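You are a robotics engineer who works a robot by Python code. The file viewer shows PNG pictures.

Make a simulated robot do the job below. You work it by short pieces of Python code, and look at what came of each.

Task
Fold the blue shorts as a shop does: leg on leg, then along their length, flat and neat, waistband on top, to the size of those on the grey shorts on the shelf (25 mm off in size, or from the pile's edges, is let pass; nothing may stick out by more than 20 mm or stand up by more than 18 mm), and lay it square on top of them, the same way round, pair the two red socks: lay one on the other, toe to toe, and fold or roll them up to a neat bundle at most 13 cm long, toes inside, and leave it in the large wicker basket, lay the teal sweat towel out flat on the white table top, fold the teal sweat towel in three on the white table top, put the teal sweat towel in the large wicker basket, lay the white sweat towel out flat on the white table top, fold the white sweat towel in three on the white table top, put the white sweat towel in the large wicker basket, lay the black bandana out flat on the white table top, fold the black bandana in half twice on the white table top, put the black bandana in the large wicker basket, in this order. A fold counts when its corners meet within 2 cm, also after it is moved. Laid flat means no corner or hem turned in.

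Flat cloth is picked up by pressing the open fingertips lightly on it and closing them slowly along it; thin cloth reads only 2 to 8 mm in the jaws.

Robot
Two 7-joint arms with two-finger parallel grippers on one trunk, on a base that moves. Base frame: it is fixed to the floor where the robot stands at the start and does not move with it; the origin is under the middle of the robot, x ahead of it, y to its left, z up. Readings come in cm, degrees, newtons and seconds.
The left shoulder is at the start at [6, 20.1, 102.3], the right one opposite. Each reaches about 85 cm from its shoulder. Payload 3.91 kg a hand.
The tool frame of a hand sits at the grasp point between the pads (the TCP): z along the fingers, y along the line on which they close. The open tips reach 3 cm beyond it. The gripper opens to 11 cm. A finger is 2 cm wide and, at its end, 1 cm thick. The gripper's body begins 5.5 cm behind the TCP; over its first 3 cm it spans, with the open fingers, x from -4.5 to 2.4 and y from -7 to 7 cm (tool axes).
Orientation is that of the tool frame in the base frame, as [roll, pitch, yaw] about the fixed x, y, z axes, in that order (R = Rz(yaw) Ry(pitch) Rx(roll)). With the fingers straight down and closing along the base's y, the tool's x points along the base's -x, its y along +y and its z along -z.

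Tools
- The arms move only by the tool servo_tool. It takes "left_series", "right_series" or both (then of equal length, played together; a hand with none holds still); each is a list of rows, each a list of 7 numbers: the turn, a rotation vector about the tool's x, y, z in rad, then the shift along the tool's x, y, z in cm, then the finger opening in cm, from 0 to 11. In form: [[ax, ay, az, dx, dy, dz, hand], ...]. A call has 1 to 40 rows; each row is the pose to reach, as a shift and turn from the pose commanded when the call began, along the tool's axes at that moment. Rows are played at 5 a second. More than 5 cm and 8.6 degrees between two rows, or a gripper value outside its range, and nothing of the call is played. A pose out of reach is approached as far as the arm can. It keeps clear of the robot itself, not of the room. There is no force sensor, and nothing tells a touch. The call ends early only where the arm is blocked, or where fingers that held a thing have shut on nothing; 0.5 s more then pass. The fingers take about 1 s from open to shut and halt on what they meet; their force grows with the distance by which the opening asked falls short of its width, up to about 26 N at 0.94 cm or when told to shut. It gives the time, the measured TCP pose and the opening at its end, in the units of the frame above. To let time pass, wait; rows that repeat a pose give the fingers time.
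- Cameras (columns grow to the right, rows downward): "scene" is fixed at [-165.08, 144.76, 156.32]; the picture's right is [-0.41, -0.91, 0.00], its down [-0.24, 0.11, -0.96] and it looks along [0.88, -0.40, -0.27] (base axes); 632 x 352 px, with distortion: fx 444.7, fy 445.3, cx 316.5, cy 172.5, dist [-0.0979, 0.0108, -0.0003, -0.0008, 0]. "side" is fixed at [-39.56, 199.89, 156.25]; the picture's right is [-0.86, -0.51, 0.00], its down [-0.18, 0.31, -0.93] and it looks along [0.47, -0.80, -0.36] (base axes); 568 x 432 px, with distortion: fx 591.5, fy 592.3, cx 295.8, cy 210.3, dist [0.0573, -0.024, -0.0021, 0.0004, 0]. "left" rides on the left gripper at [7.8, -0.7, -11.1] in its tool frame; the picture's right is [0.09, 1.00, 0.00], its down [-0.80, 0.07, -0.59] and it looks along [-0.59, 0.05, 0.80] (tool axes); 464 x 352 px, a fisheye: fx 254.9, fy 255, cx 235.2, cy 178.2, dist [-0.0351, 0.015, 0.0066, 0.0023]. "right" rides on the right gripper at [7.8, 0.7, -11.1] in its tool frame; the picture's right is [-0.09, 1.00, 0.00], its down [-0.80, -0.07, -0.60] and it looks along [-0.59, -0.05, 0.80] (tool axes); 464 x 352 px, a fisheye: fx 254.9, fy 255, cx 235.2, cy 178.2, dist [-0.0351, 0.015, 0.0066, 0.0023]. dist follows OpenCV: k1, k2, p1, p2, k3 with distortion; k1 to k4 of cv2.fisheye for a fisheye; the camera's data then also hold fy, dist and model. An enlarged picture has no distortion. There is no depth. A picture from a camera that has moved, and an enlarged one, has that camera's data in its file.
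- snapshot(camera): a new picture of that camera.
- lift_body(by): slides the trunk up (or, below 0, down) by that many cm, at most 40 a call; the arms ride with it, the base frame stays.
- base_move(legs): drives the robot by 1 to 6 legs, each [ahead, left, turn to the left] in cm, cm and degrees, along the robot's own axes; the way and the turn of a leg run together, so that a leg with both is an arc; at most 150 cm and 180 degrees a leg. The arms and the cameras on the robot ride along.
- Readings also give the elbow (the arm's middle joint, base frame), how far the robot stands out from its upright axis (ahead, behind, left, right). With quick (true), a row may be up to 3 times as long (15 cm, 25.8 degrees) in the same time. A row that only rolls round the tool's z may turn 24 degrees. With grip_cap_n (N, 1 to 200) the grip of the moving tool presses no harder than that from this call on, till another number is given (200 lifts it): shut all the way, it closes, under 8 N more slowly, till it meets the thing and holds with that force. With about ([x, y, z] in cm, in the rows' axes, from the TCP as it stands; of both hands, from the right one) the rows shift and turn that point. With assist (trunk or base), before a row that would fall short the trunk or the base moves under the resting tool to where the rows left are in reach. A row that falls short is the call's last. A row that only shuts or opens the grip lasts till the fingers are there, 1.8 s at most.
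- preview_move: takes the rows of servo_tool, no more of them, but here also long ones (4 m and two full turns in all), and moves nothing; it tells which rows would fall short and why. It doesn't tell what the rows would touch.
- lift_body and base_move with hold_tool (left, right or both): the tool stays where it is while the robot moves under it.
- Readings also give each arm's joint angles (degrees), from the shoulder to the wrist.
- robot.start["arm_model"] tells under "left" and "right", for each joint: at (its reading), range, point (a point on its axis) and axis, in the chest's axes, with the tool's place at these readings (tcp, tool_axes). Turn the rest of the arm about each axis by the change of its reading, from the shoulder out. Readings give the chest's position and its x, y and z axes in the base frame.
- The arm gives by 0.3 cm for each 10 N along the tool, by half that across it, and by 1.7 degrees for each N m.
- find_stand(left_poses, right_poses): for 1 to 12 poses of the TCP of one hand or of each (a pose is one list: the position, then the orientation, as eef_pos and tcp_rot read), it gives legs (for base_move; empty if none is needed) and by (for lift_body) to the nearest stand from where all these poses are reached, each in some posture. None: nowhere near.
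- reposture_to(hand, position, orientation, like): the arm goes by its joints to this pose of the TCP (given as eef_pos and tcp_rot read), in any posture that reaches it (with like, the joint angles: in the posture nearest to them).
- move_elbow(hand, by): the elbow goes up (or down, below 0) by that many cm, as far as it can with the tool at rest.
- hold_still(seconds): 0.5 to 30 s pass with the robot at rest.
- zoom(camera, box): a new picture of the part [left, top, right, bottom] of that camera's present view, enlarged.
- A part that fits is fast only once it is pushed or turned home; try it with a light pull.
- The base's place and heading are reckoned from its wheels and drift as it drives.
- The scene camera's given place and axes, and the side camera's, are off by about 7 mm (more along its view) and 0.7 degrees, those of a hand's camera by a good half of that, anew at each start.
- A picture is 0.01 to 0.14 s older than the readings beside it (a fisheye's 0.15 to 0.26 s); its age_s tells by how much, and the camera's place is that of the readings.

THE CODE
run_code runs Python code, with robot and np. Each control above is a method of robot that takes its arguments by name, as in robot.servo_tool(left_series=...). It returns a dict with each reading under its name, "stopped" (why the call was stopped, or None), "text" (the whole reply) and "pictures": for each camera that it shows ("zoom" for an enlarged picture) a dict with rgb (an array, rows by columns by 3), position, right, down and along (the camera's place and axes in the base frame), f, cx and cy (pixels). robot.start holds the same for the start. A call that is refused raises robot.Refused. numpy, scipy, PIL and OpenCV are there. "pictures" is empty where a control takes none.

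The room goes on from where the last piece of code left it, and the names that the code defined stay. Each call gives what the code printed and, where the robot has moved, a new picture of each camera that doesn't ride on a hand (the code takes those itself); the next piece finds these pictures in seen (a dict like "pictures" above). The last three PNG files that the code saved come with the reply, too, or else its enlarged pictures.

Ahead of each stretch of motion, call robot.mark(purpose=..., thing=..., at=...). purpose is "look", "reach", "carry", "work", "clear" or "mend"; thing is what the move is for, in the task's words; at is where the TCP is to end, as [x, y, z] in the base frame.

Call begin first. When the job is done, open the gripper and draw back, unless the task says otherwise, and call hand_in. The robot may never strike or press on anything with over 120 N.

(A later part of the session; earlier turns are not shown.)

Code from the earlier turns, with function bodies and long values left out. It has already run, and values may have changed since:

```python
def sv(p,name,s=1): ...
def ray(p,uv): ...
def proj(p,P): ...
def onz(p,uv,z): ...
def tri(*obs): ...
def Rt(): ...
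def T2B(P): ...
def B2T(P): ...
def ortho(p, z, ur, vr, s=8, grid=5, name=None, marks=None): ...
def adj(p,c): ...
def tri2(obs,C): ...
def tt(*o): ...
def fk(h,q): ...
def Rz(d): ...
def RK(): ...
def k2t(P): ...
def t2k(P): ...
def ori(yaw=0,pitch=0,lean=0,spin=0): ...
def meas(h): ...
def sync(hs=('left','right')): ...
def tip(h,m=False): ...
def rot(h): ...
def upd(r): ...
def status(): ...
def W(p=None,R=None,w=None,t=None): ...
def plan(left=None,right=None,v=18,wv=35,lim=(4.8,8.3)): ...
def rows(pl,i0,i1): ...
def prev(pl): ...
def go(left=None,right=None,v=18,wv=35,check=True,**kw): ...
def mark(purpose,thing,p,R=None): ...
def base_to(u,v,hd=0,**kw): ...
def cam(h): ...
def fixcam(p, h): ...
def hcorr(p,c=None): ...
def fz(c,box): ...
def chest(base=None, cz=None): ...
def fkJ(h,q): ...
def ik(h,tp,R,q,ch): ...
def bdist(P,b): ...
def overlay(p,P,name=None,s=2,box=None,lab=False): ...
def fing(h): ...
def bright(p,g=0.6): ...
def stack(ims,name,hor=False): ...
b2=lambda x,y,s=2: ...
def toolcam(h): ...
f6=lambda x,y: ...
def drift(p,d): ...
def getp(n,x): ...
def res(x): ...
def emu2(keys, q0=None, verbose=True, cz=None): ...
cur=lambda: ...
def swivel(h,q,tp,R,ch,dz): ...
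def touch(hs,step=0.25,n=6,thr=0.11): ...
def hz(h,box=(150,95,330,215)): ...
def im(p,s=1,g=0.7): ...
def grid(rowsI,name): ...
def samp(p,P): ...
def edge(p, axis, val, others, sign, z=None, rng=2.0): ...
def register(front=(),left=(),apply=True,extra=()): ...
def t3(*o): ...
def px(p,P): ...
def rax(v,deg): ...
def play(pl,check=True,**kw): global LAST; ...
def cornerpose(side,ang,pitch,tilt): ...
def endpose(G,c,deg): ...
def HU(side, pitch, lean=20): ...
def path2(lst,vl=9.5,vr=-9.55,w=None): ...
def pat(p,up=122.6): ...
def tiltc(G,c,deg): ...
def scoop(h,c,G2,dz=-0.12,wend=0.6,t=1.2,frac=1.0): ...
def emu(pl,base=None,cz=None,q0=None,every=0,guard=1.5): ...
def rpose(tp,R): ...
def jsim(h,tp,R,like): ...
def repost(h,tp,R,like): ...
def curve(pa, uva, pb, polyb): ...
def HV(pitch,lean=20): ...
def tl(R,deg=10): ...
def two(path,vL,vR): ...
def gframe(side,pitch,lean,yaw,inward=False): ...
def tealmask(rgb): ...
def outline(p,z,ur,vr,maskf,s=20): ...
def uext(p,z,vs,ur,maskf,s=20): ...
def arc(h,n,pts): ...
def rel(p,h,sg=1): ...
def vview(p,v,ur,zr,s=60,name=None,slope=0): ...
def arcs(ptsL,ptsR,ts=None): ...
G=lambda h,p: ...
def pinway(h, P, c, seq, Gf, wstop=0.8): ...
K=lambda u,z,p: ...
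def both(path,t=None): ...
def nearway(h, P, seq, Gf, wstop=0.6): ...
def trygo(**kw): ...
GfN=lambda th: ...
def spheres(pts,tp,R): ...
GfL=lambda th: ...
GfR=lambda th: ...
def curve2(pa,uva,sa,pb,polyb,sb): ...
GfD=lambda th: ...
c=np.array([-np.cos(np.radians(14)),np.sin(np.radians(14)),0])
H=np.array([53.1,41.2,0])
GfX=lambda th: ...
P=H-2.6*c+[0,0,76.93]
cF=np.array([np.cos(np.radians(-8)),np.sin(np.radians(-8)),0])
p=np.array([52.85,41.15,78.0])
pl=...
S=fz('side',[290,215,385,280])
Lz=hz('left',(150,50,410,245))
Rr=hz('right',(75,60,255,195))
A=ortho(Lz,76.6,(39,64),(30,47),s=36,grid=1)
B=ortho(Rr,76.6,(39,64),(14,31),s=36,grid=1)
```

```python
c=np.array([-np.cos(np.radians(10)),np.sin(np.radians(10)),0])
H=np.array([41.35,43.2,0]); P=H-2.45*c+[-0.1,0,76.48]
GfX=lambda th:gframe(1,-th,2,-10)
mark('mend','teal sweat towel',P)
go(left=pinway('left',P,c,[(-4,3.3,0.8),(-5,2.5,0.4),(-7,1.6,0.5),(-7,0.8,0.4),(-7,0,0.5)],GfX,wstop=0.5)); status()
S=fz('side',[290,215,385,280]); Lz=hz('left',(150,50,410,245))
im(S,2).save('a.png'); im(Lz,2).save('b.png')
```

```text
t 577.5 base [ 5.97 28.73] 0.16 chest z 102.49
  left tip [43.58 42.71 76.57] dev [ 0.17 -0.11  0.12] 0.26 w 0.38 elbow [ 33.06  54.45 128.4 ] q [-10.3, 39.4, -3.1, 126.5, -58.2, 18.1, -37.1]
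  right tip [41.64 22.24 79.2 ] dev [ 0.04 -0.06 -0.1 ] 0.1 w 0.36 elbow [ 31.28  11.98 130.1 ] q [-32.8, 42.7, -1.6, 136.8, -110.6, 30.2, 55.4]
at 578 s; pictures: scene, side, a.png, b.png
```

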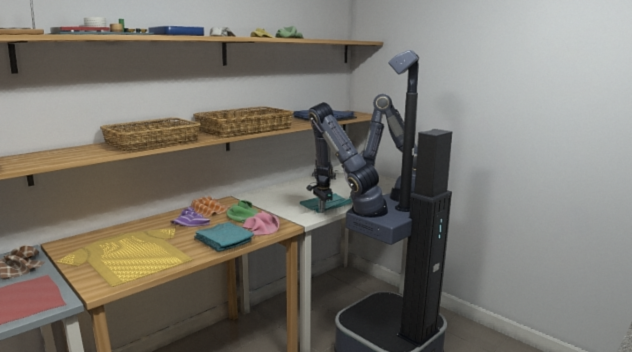

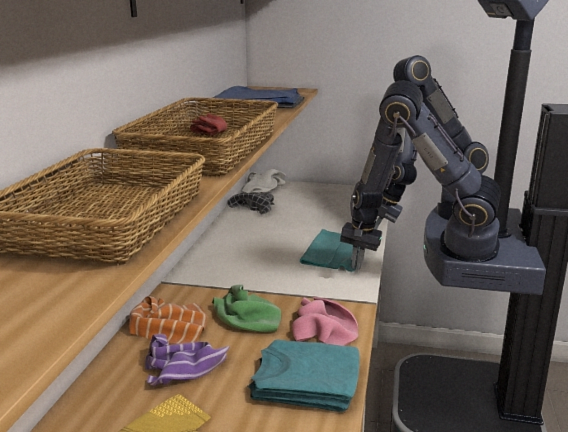

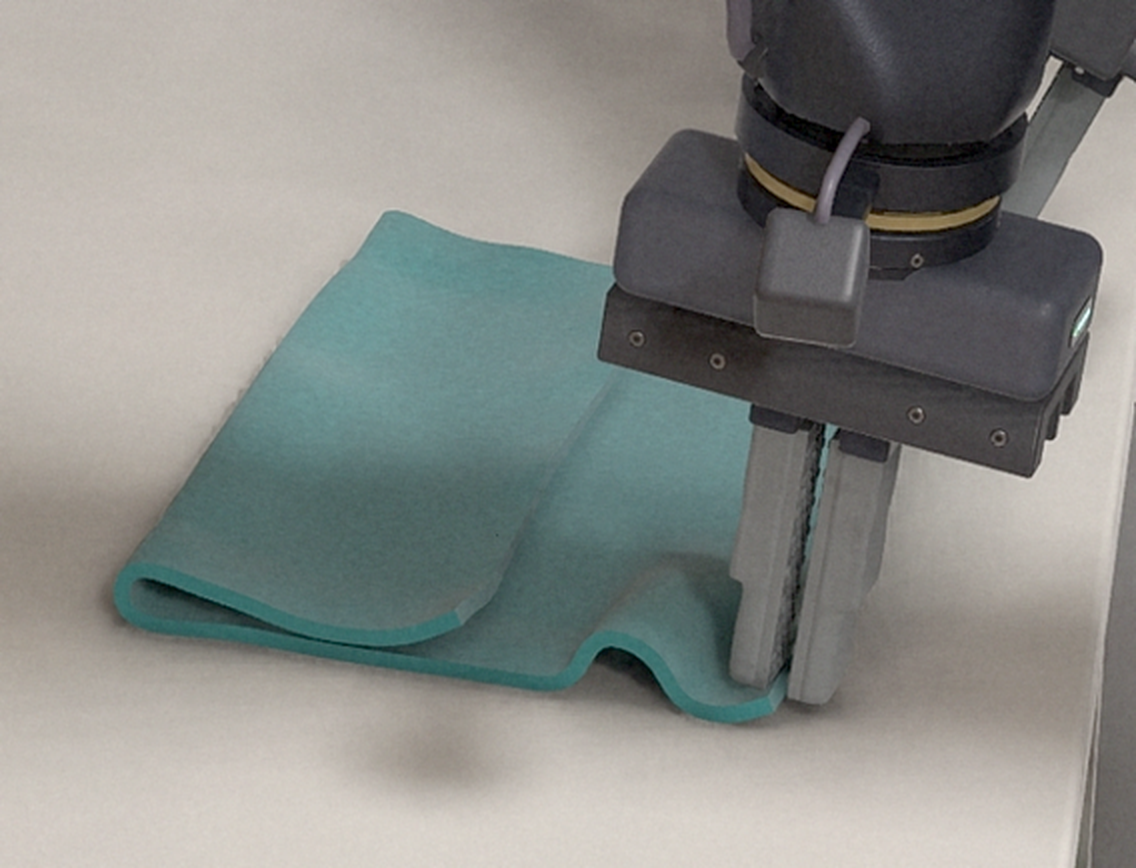

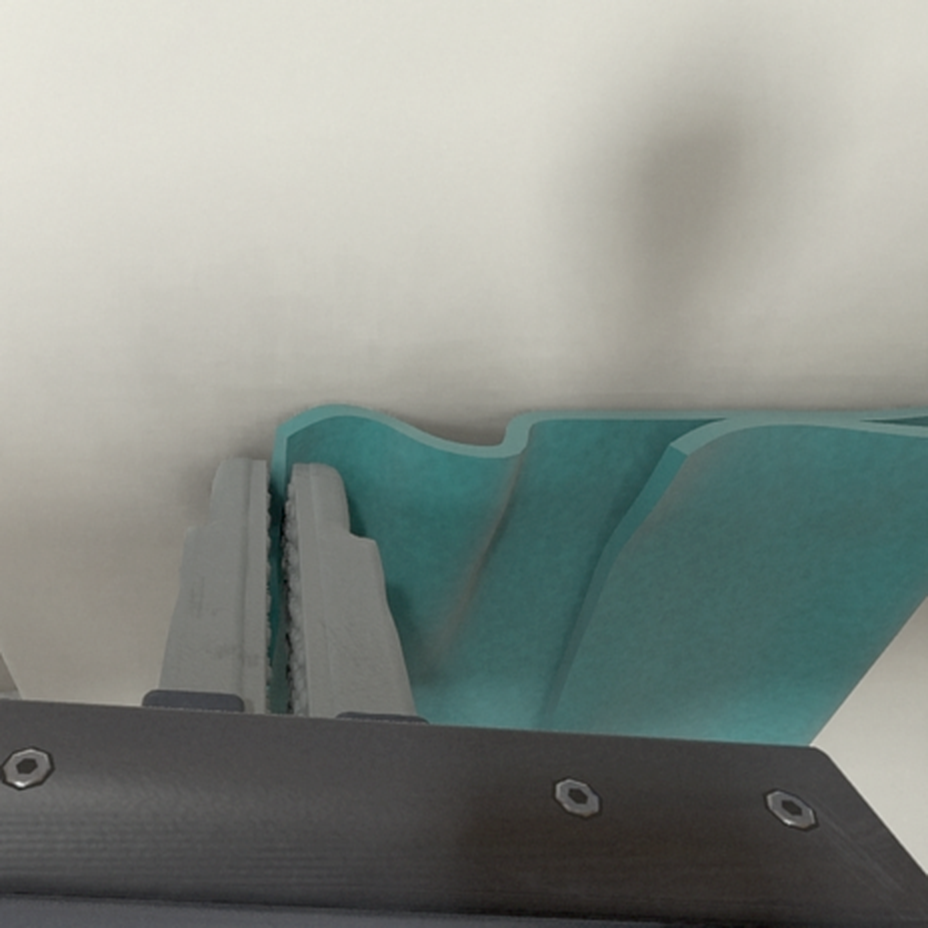

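```python
mark('work','teal sweat towel',[42,43,79])
trygo(left=[W([42.2,43.05,77.3],None,t=0.6),W([42.4,43.1,79.3],gframe(1,12,2,-9),t=0.7)]); status()
S=fz('side',[290,215,385,280]); Lz=hz('left',(150,50,410,245))
im(S,2).save('a.png'); im(Lz,2).save('b.png')
```

```text
t 579.6 base [ 5.96 28.73] 0.16 chest z 102.49
  left tip [42.48 43.1  79.24] dev [ 0.08 -0.   -0.06] 0.21 w 0.25 elbow [ 29.52  53.36 131.1 ] q [-18.3, 33.1, -10.6, 132.9, -64.9, 13.1, -28.1]
  right tip [41.64 22.25 79.21] dev [ 0.04 -0.05 -0.09] 0.1 w 0.36 elbow [ 31.28  11.98 130.1 ] q [-32.8, 42.7, -1.6, 136.8, -110.6, 30.2, 55.3]
at 580 s; pictures: scene, side, a.png, b.png
```

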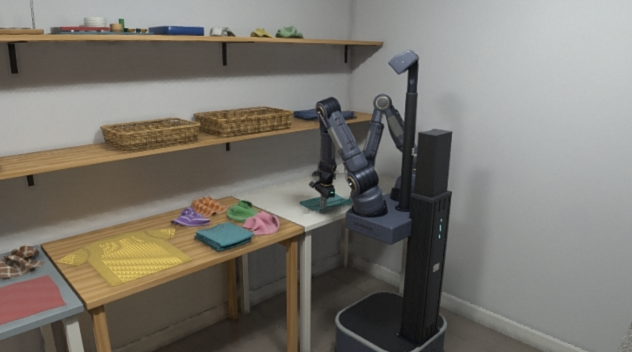

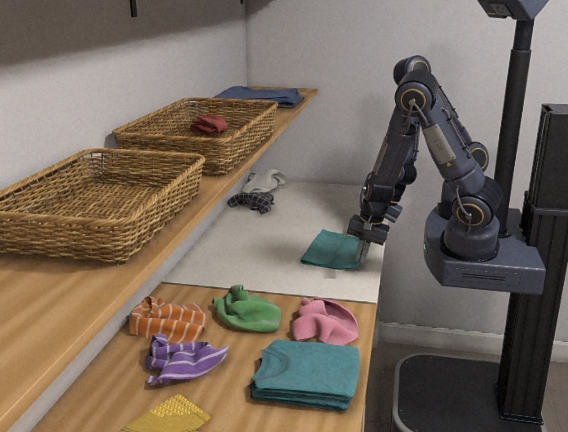

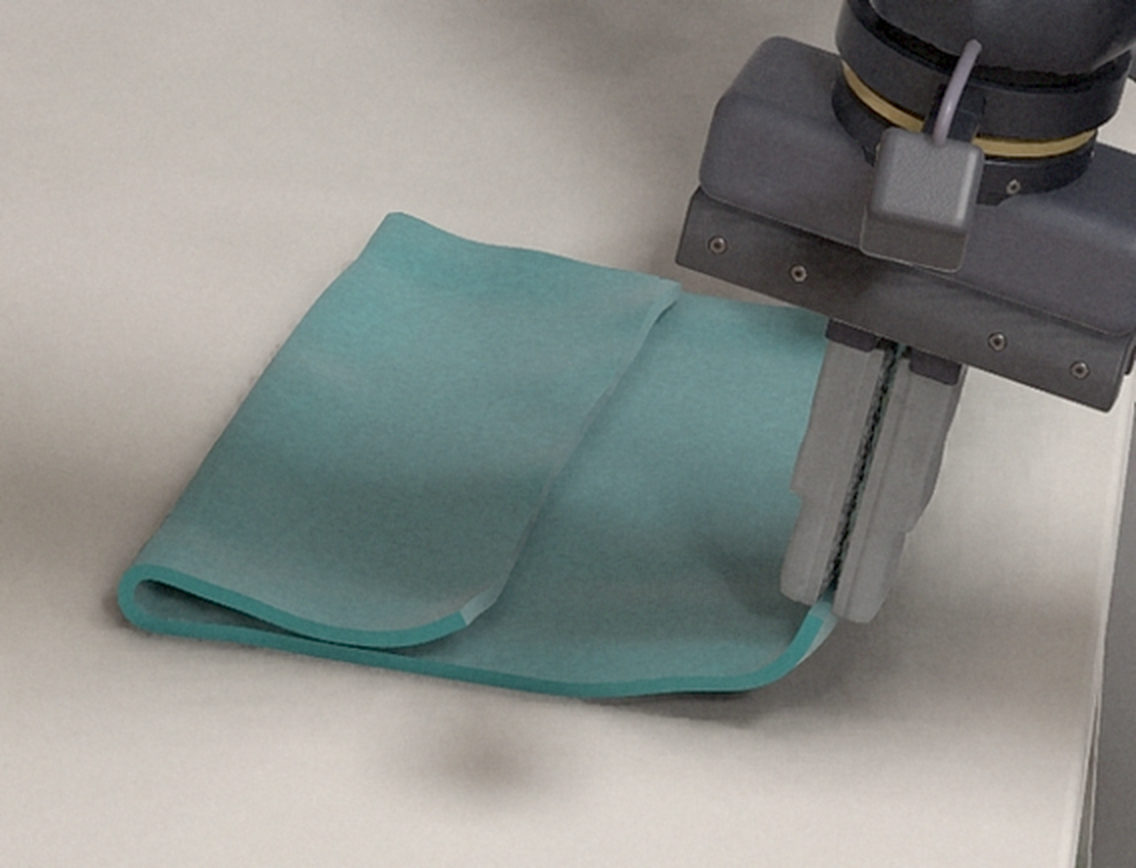

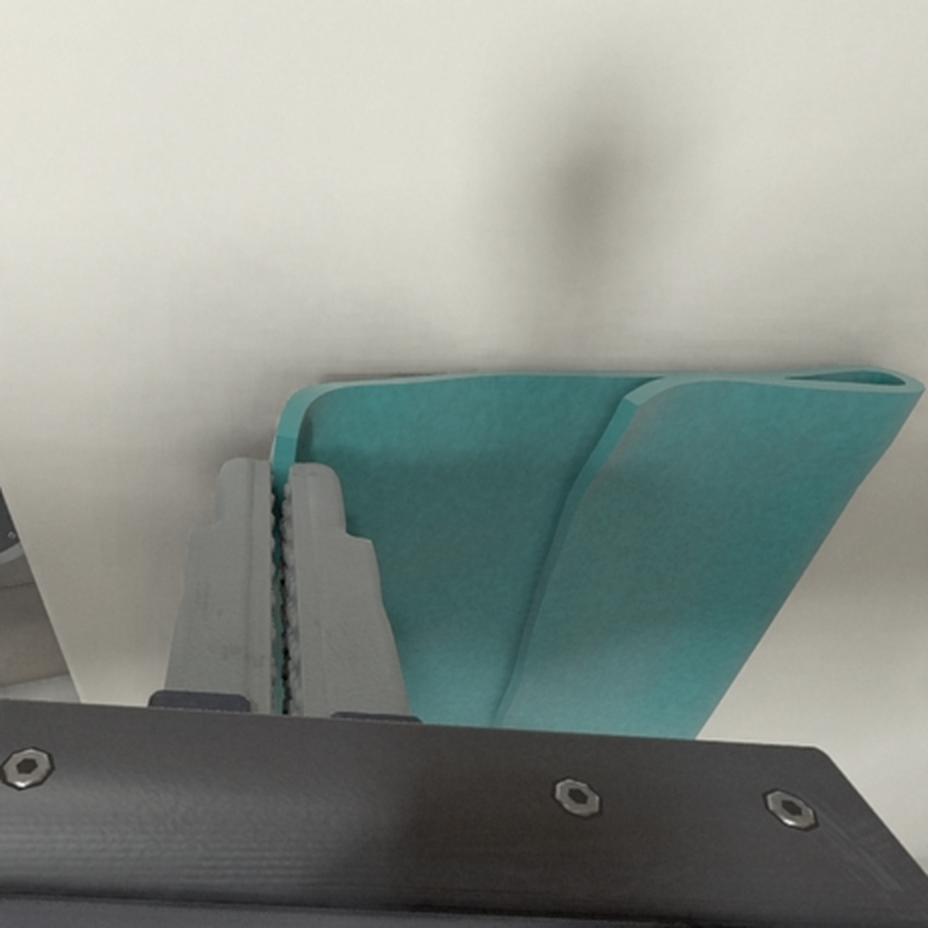

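```python
nL=np.array([51.6,41.9,76.0]); nR=np.array([48.9,21.25,76.0])
def arc2(h,n,pts,yw=-8): 
    cc=np.array([np.cos(np.radians(yw)),np.sin(np.radians(yw)),0])
    return [W(n+d*cc+[0,0,z],gframe(1 if h=='left' else -1,p,3,yw)) for d,z,p in pts]
pl=plan(left=arc2('left',nL,[(-6.6,6.6,10),(-2.2,8.8,0),(2.4,8.3,-15),(5.8,6.0,-28)]),right=arc2('right',nR,[(-5.6,6.1,14),(-1.9,8.0,0),(2.1,7.6,-15),(5.2,5.5,-28)]),v=8)
emu(pl); mark('work','teal sweat towel',nL+5.8*cF+[0,0,6])
try: play(pl)
except RuntimeError as e: print(e)
status()
S=fz('side',[290,215,385,280]); Lz=hz('left',(60,50,320,245)); Rr=hz('right',(150,50,410,245))
im(S,2).save('a.png'); stack([im(Lz,1.5),im(Rr,1.5)],'b.png',hor=True); vview(S,43.0,(47,64),(75,84),s=60,name='c.png',slope=-0.14)
```

```text
left rows 14 q [ -2.  66.  13.  58. -25.  91. -74.] elbow [ 43.  53. 116.] wrist [ 68.  41. 103.] err 0.03 {'shelf': 2.5, 'bfront': 4.9, 'bright': 5.2}
right rows 14 q [  2.  62.  20.  69. -23.  82. -54.] elbow [ 42.   2. 117.] wrist [ 65.  18. 102.] err 0.04 {'shelf': 4.7}
arm-arm 6.5
t 582.9 base [ 5.96 28.73] 0.16 chest z 102.49
  left tip [57.46 41.07 82.01] dev [ 0.11 -0.02  0.01] 0.1 w 0.25 elbow [ 42.73  52.82 116.1 ] q [-2.2, 65.4, 12.8, 57.9, -24.3, 90.9, -74.4]
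  right tip [54.07 20.43 81.42] dev [ 0.02 -0.1  -0.08] 0.11 w 0.35 elbow [ 41.78   2.3  117.2 ] q [2.1, 61.7, 20.1, 70.1, -22.9, 81.6, -54.2]
at 583 s; pictures: scene, side, a.png, b.png, c.png
```

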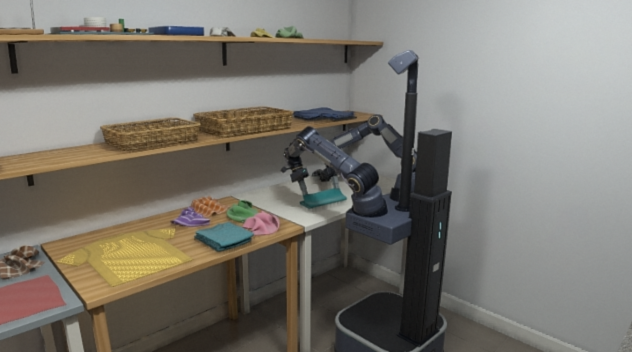

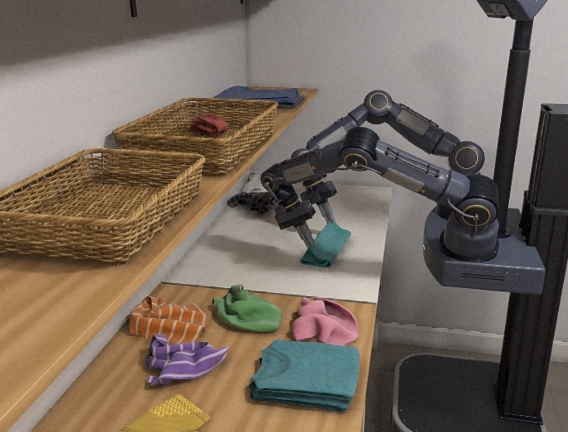

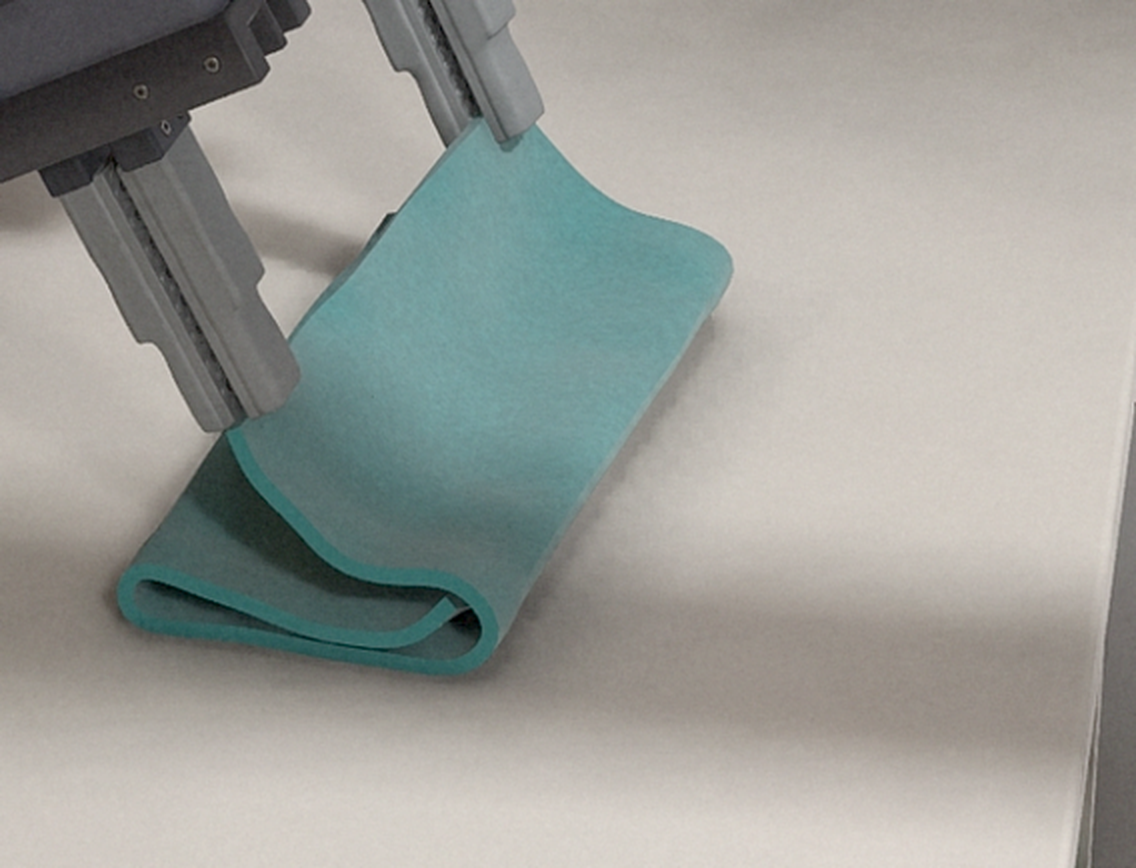

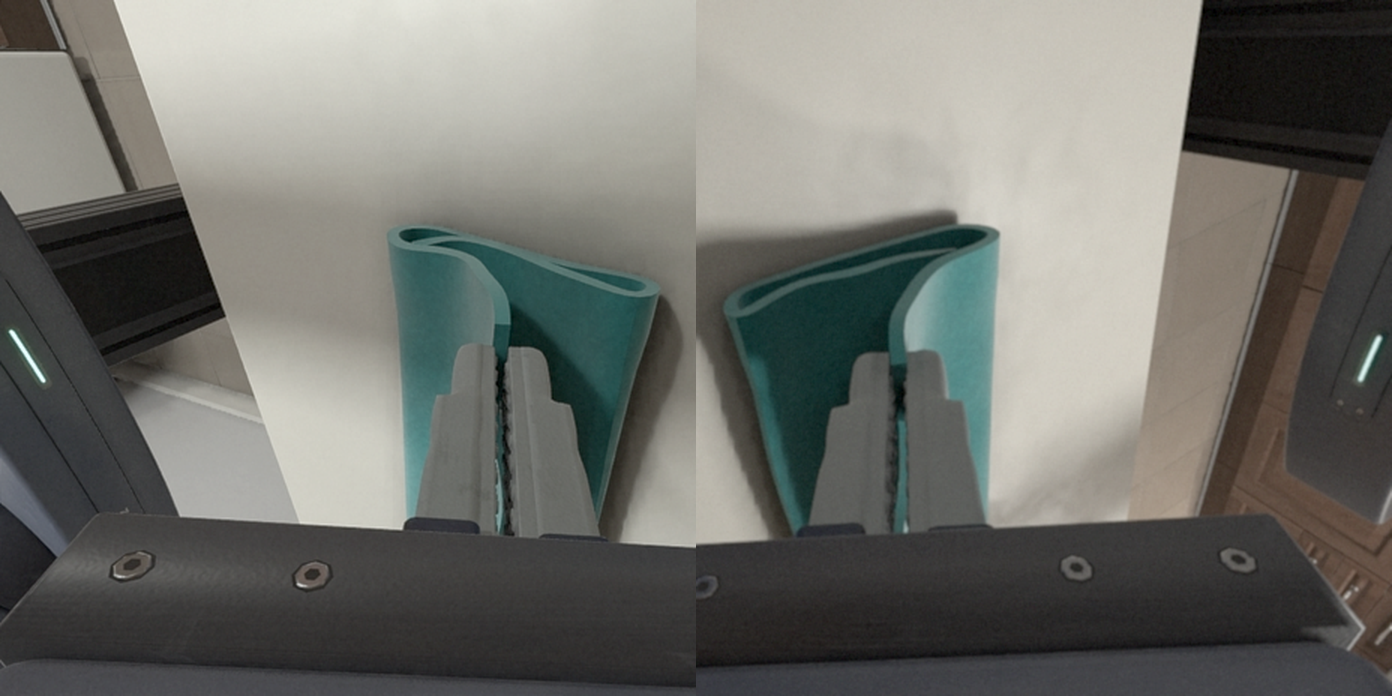

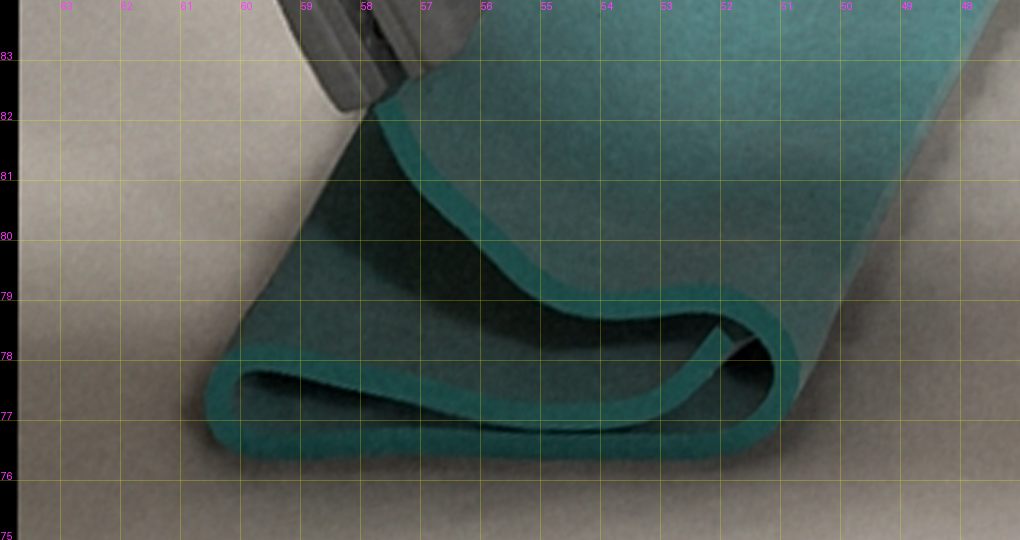

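```python
A=vview(Rr,18.65,(45,61),(75,84),s=60,slope=-0.13); B=ortho(Rr,77.0,(45,61),(15,25),s=40,grid=1); C=ortho(Lz,77.0,(48,64),(36,46),s=40,grid=1)
A.save('a.png'); stack([C,B],'b.png',hor=True)
print(B2T(onz(S,np.array([b2(733,268,2)]),77.6)))
```

```text
[[47.33 19.31 77.6 ]]
at 583 s; pictures: a.png, b.png
```

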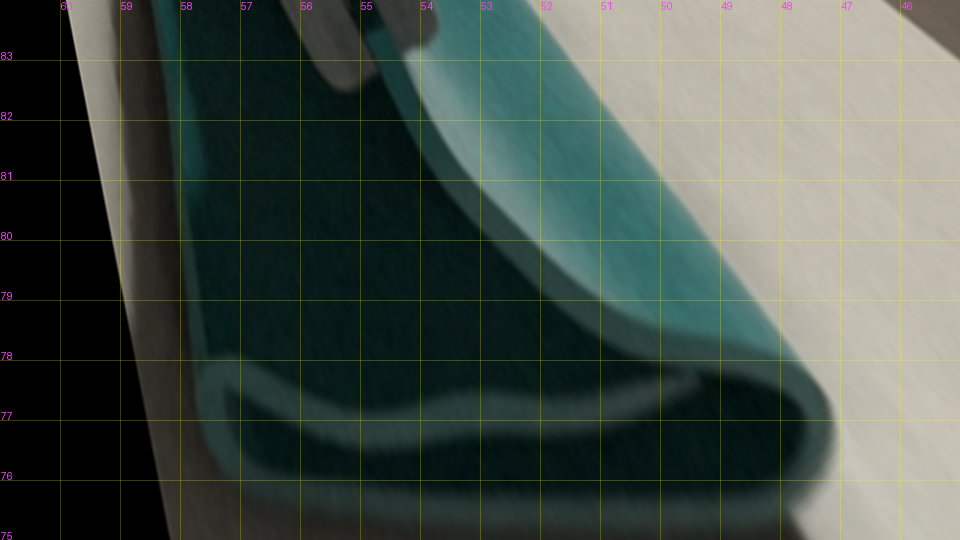

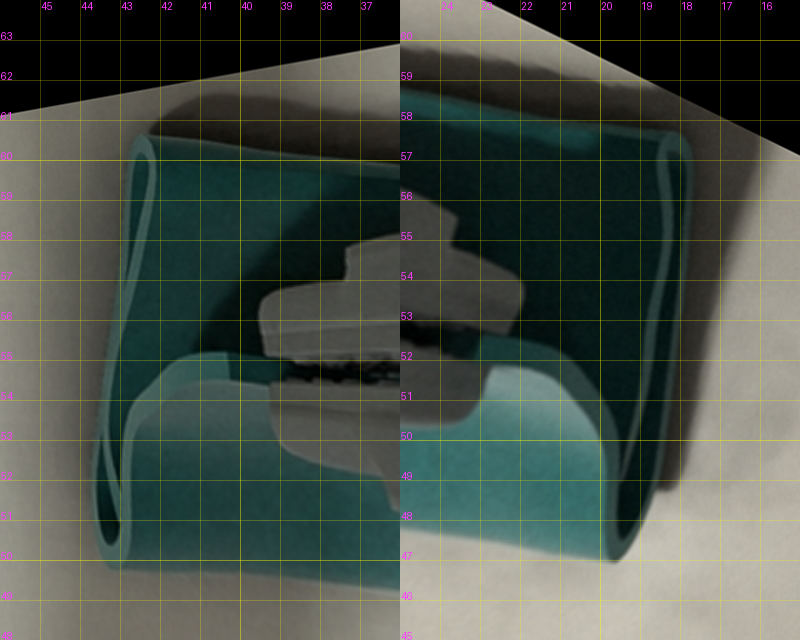

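```python
def rel2(p,h,sg,yw=-8,pe=0):
    s=1 if h=='left' else -1; cc=np.array([np.cos(np.radians(yw)),np.sin(np.radians(yw)),0]); p=np.array(p,float)
    return [W(p,gframe(s,sg*34,3,yw),t=0.9),W(p+sg*0.2*cc+[0,0,0.6],None,2.6,0.7),W(p-sg*2.2*cc+[0,0,0.9],gframe(s,sg*30,3,yw),3.3,0.6),W(p-sg*1.5*cc+[0,0,3.6],gframe(s,sg*12,3,yw),5,0.6)]
pL=[59.15,40.85,79.0]; pR=[56.25,20.3,78.9]
cL=np.array([55.55,41.3,80.6]); cR=np.array([52.75,20.5,80.6])
pl=plan(left=rel2(pL,'left',-1)+[W(cL,gframe(1,0,2,-8),6,0.7)],right=rel2(pR,'right',-1)+[W(cR,gframe(-1,0,2,-8),6,0.7)],v=8)
emu(pl); mark('work','teal sweat towel',pL)
try: play(pl)
except RuntimeError as e: print(e)
status()
S=fz('side',[290,215,385,280]); Lz=hz('left',(110,60,370,255)); Rr=hz('right',(110,60,370,255))
im(S,2).save('a.png'); stack([im(Lz,1.5),im(Rr,1.5)],'b.png',hor=True); vview(S,43.0,(47,64),(75,82),s=60,name='c.png',slope=-0.14)
```

```text
left rows 20 q [ -2.  47.  10.  95. -35.  48. -63.] elbow [ 37.  56. 125.] wrist [ 56.  42. 104.] err 0.04 {'shelf': 1.5, 'table': 6.7, 'bfront': 4.1, 'bright': 4.4}
right rows 20 q [ -5.  47.  13. 100. -39.  46. -37.] elbow [ 37.   3. 125.] wrist [ 53.  20. 104.] err 0.04 {'shelf': 3.1, 'table': 6.6}
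arm-arm 6.3
t 587.6 base [ 5.96 28.73] 0.16 chest z 102.49
  left tip [55.63 41.28 80.58] dev [ 0.08 -0.02 -0.02] 0.22 w 6.04 elbow [ 36.46  56.02 124.7 ] q [-2.6, 46.6, 9.7, 94.8, -34.4, 47.7, -63.2]
  right tip [52.81 20.42 80.54] dev [ 0.06 -0.08 -0.06] 0.23 w 6.04 elbow [ 36.5    3.07 125.2 ] q [-5.6, 46.5, 12.6, 99.8, -38.5, 46.1, -37.3]
at 588 s; pictures: scene, side, a.png, b.png, c.png
```

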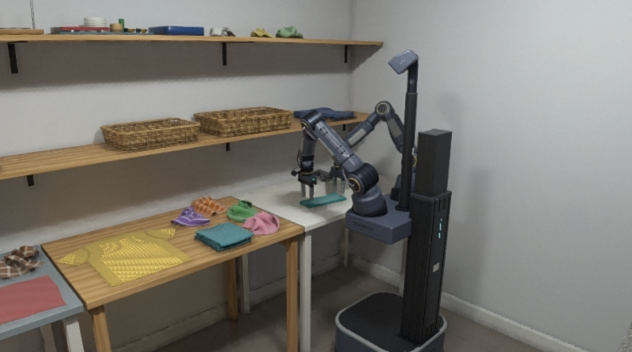

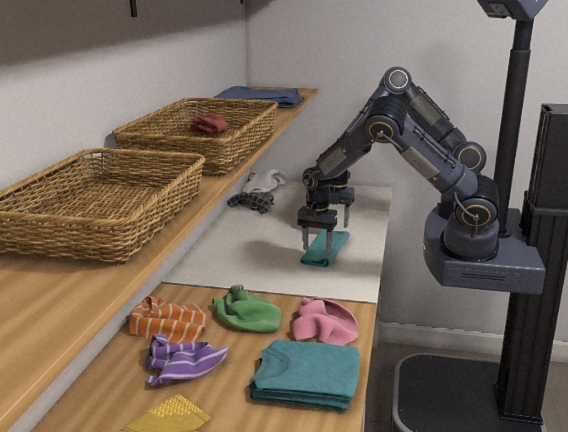

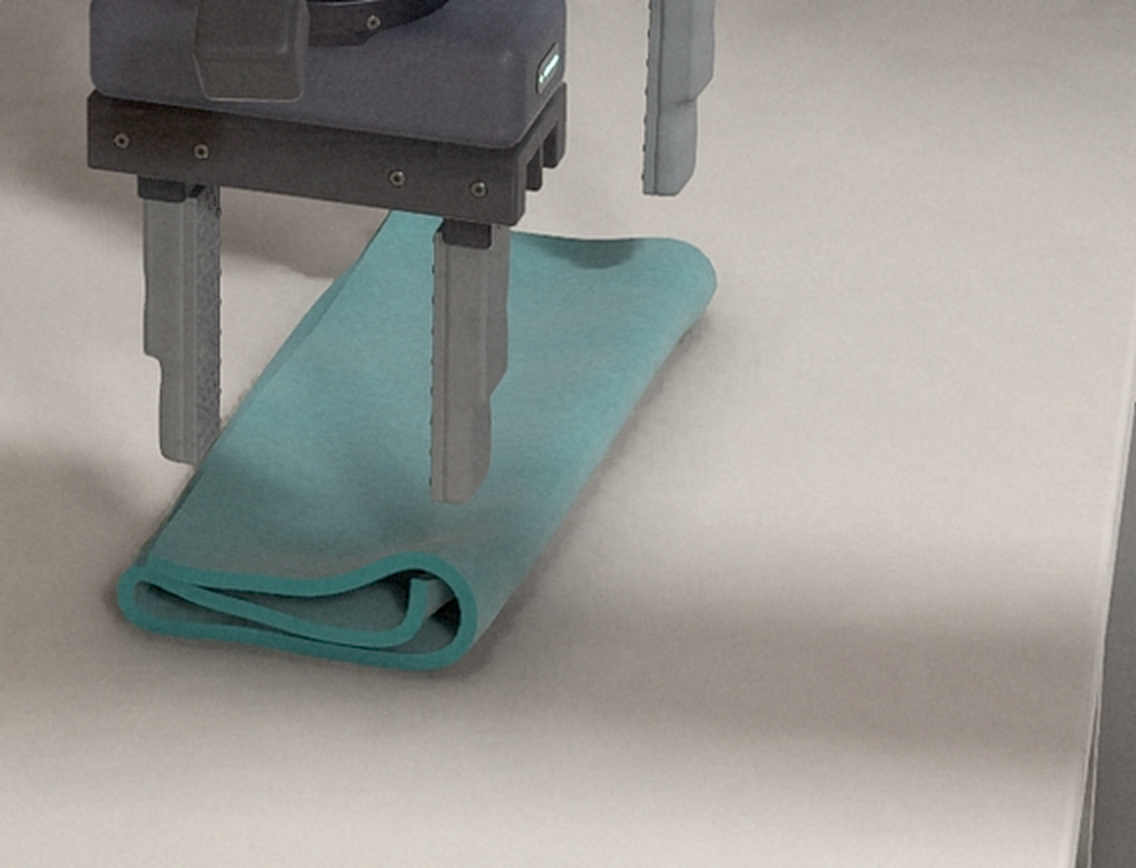

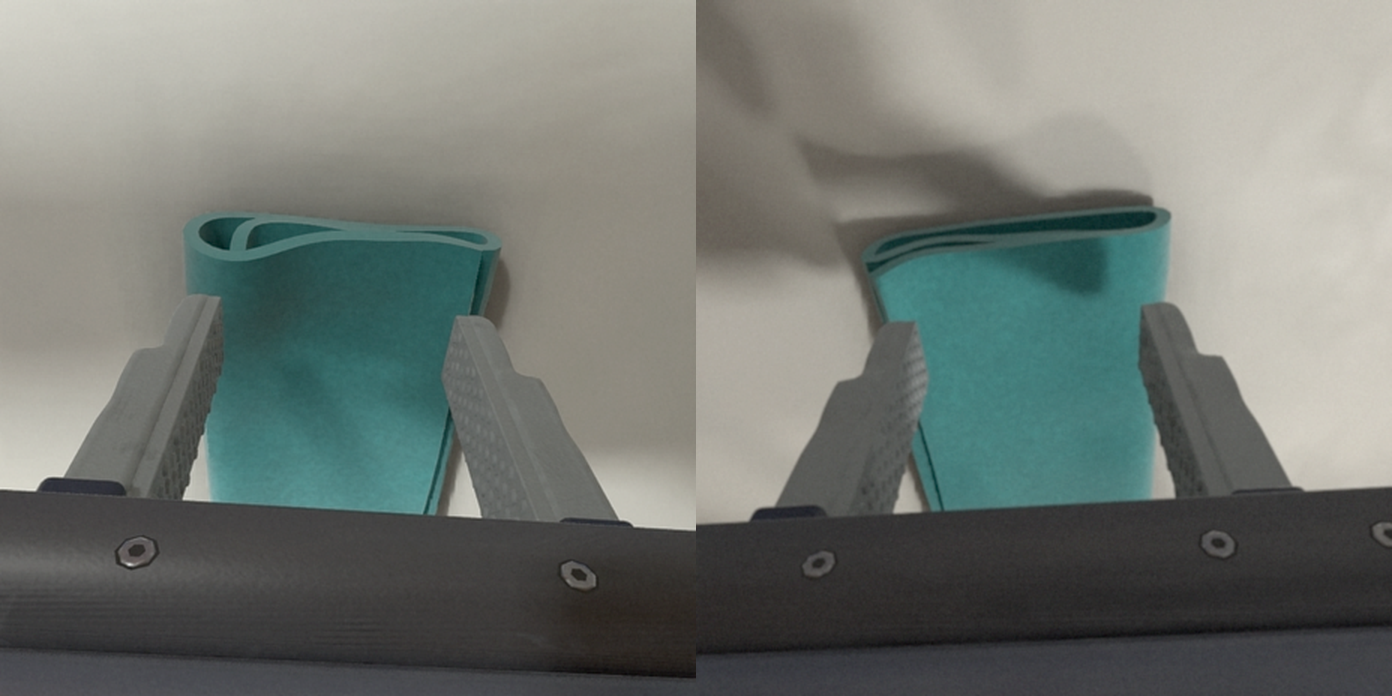

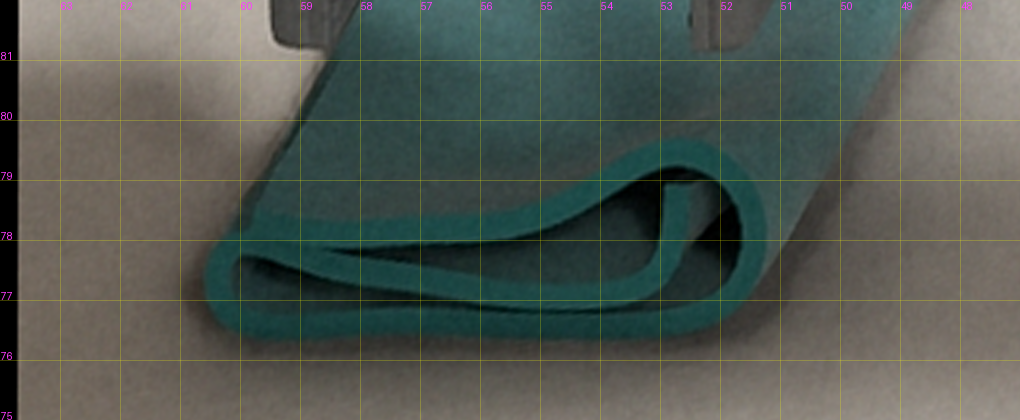

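```python
GL=gframe(1,0,1,-8); GR=gframe(-1,0,1,-8)
pL=lambda u,z:[u,41.65-(u-56)*0.14,z]
pl=plan(left=[W(pL(56.4,79.8),GL,3.6,0.6),W(pL(56.3,78.0),None,3.8,0.6),W(pL(55.7,77.5),None,5.0,0.7),W(pL(55.5,77.33),None,5.4,0.4),W(t=0.8),W(pL(55.5,80.2),None,5.4,0.7)],
        right=[W([52.75,20.2,79.8],GR,6),W([52.75,20.1,78.2]),W([52.75,20.1,77.5]),W([52.75,20.1,77.33]),W(),W([52.75,20.1,80.2])],v=8)
mark('work','teal sweat towel',pL(55.5,77.33)); play(pl); status()
S=fz('side',[290,215,385,280]); Lz=hz('left',(110,60,370,255)); Rr=hz('right',(110,60,370,255))
im(S,2).save('a.png'); stack([im(Lz,1.5),im(Rr,1.5)],'b.png',hor=True); vview(S,43.0,(47,64),(75,82),s=60,name='c.png',slope=-0.14)
```

```text
t 592.2 base [ 5.96 28.73] 0.16 chest z 102.49
  left tip [55.58 41.67 80.15] dev [ 0.08 -0.05 -0.05] 0.28 w 5.41 elbow [ 36.63  55.63 124.7 ] q [-3.4, 47.0, 8.5, 95.0, -35.4, 47.5, -62.2]
  right tip [52.73 20.03 80.11] dev [-0.02 -0.07 -0.09] 0.33 w 6.04 elbow [ 36.57   3.26 125.1 ] q [-5.8, 46.8, 11.8, 99.9, -39.0, 45.9, -37.2]
at 592 s; pictures: scene, side, a.png, b.png, c.png
```

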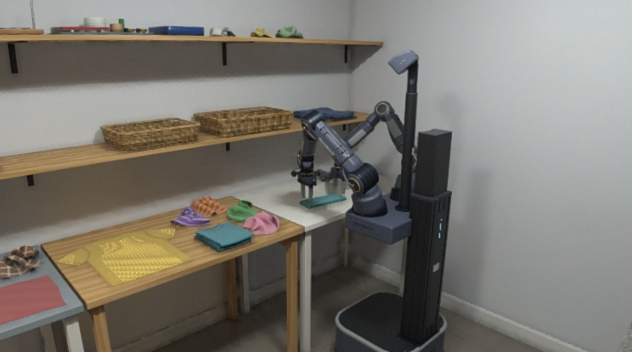

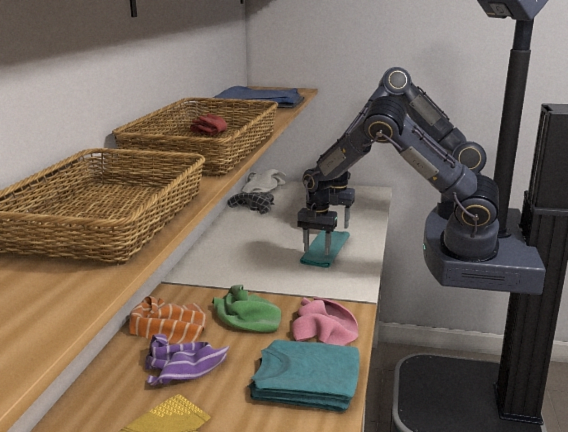

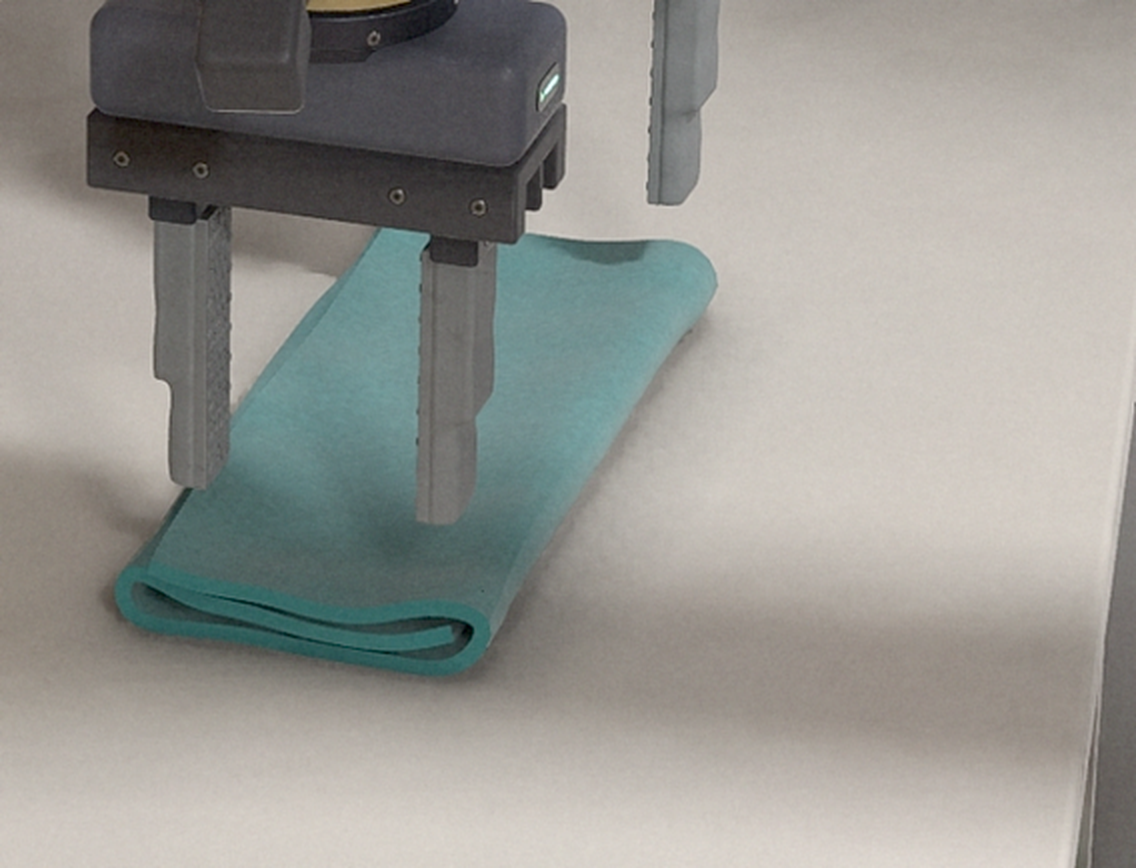

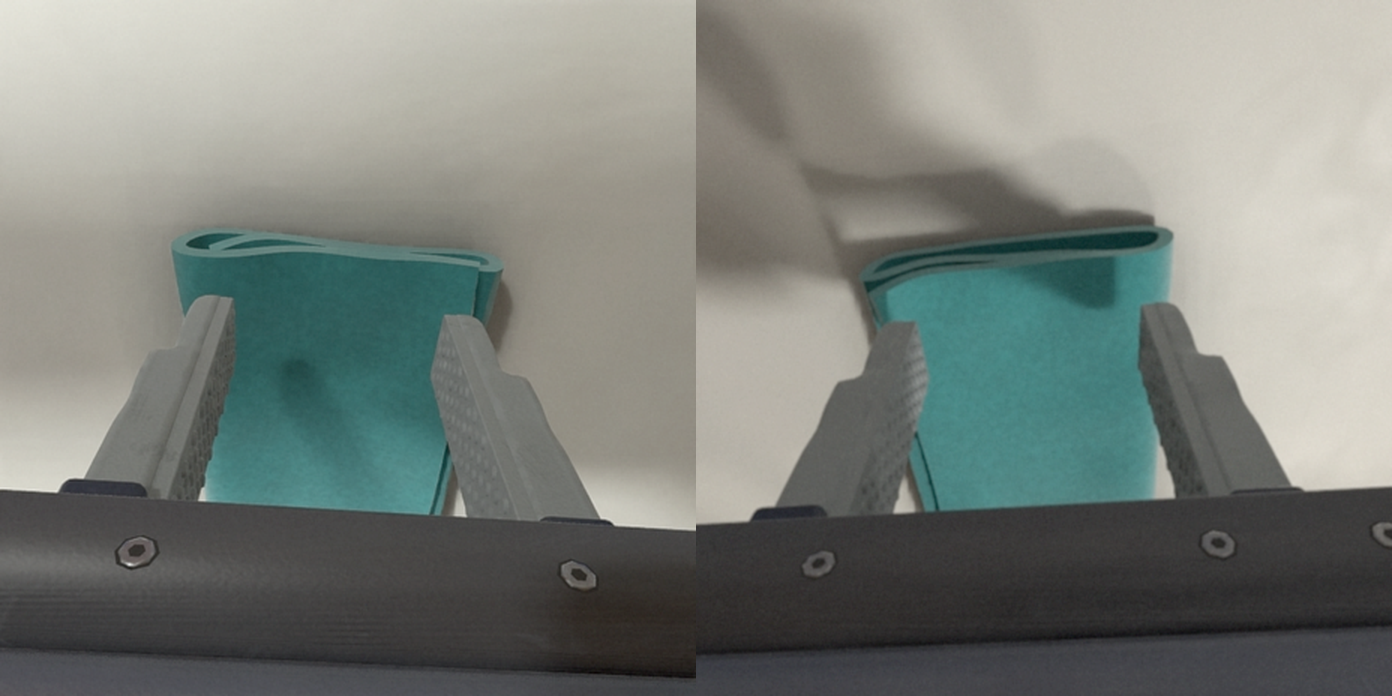

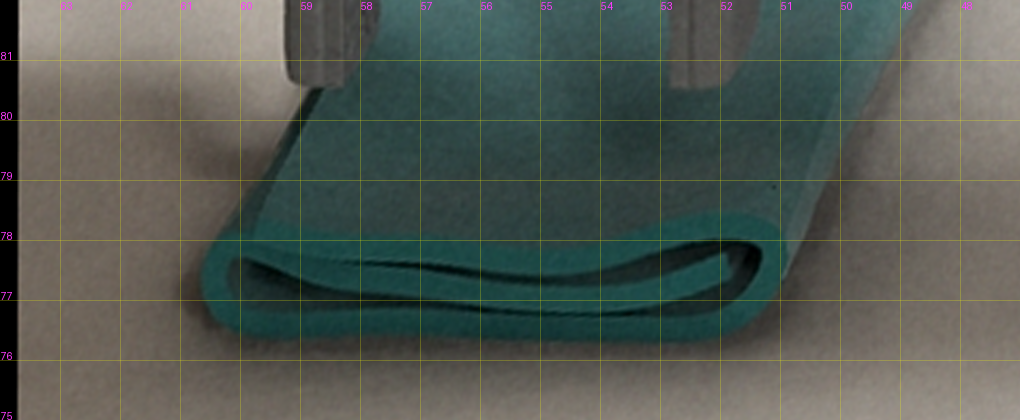

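```python
Rr=hz('right',(165,120,305,200)); im(Rr,2).save('c.png')
A=vview(Rr,18.45,(45,61),(74.5,80),s=60,slope=-0.12); A.save('a.png')
Rr2=hz('right',(110,60,370,255))
B=ortho(Rr2,77.3,(45,63),(15,29),s=40,grid=1); C=ortho(Lz,77.3,(45,63),(33,46),s=40,grid=1); stack([C,B],'b.png',hor=True)
print(uext(S,77.2,[22,24,26,30,34,38,40],(44,64),tealmask))
```

```text
[(22, np.float64(48.05), np.float64(58.3)), (24, np.float64(48.55), np.float64(58.7)), (26, np.float64(48.8), np.float64(58.95)), (30, np.float64(49.35), np.float64(59.45)), (34, np.float64(49.9), np.float64(59.2)), (38, np.float64(50.5), np.float64(60.1)), (40, np.float64(50.8), np.float64(60.35))]
at 592 s; pictures: c.png, a.png, b.png
```

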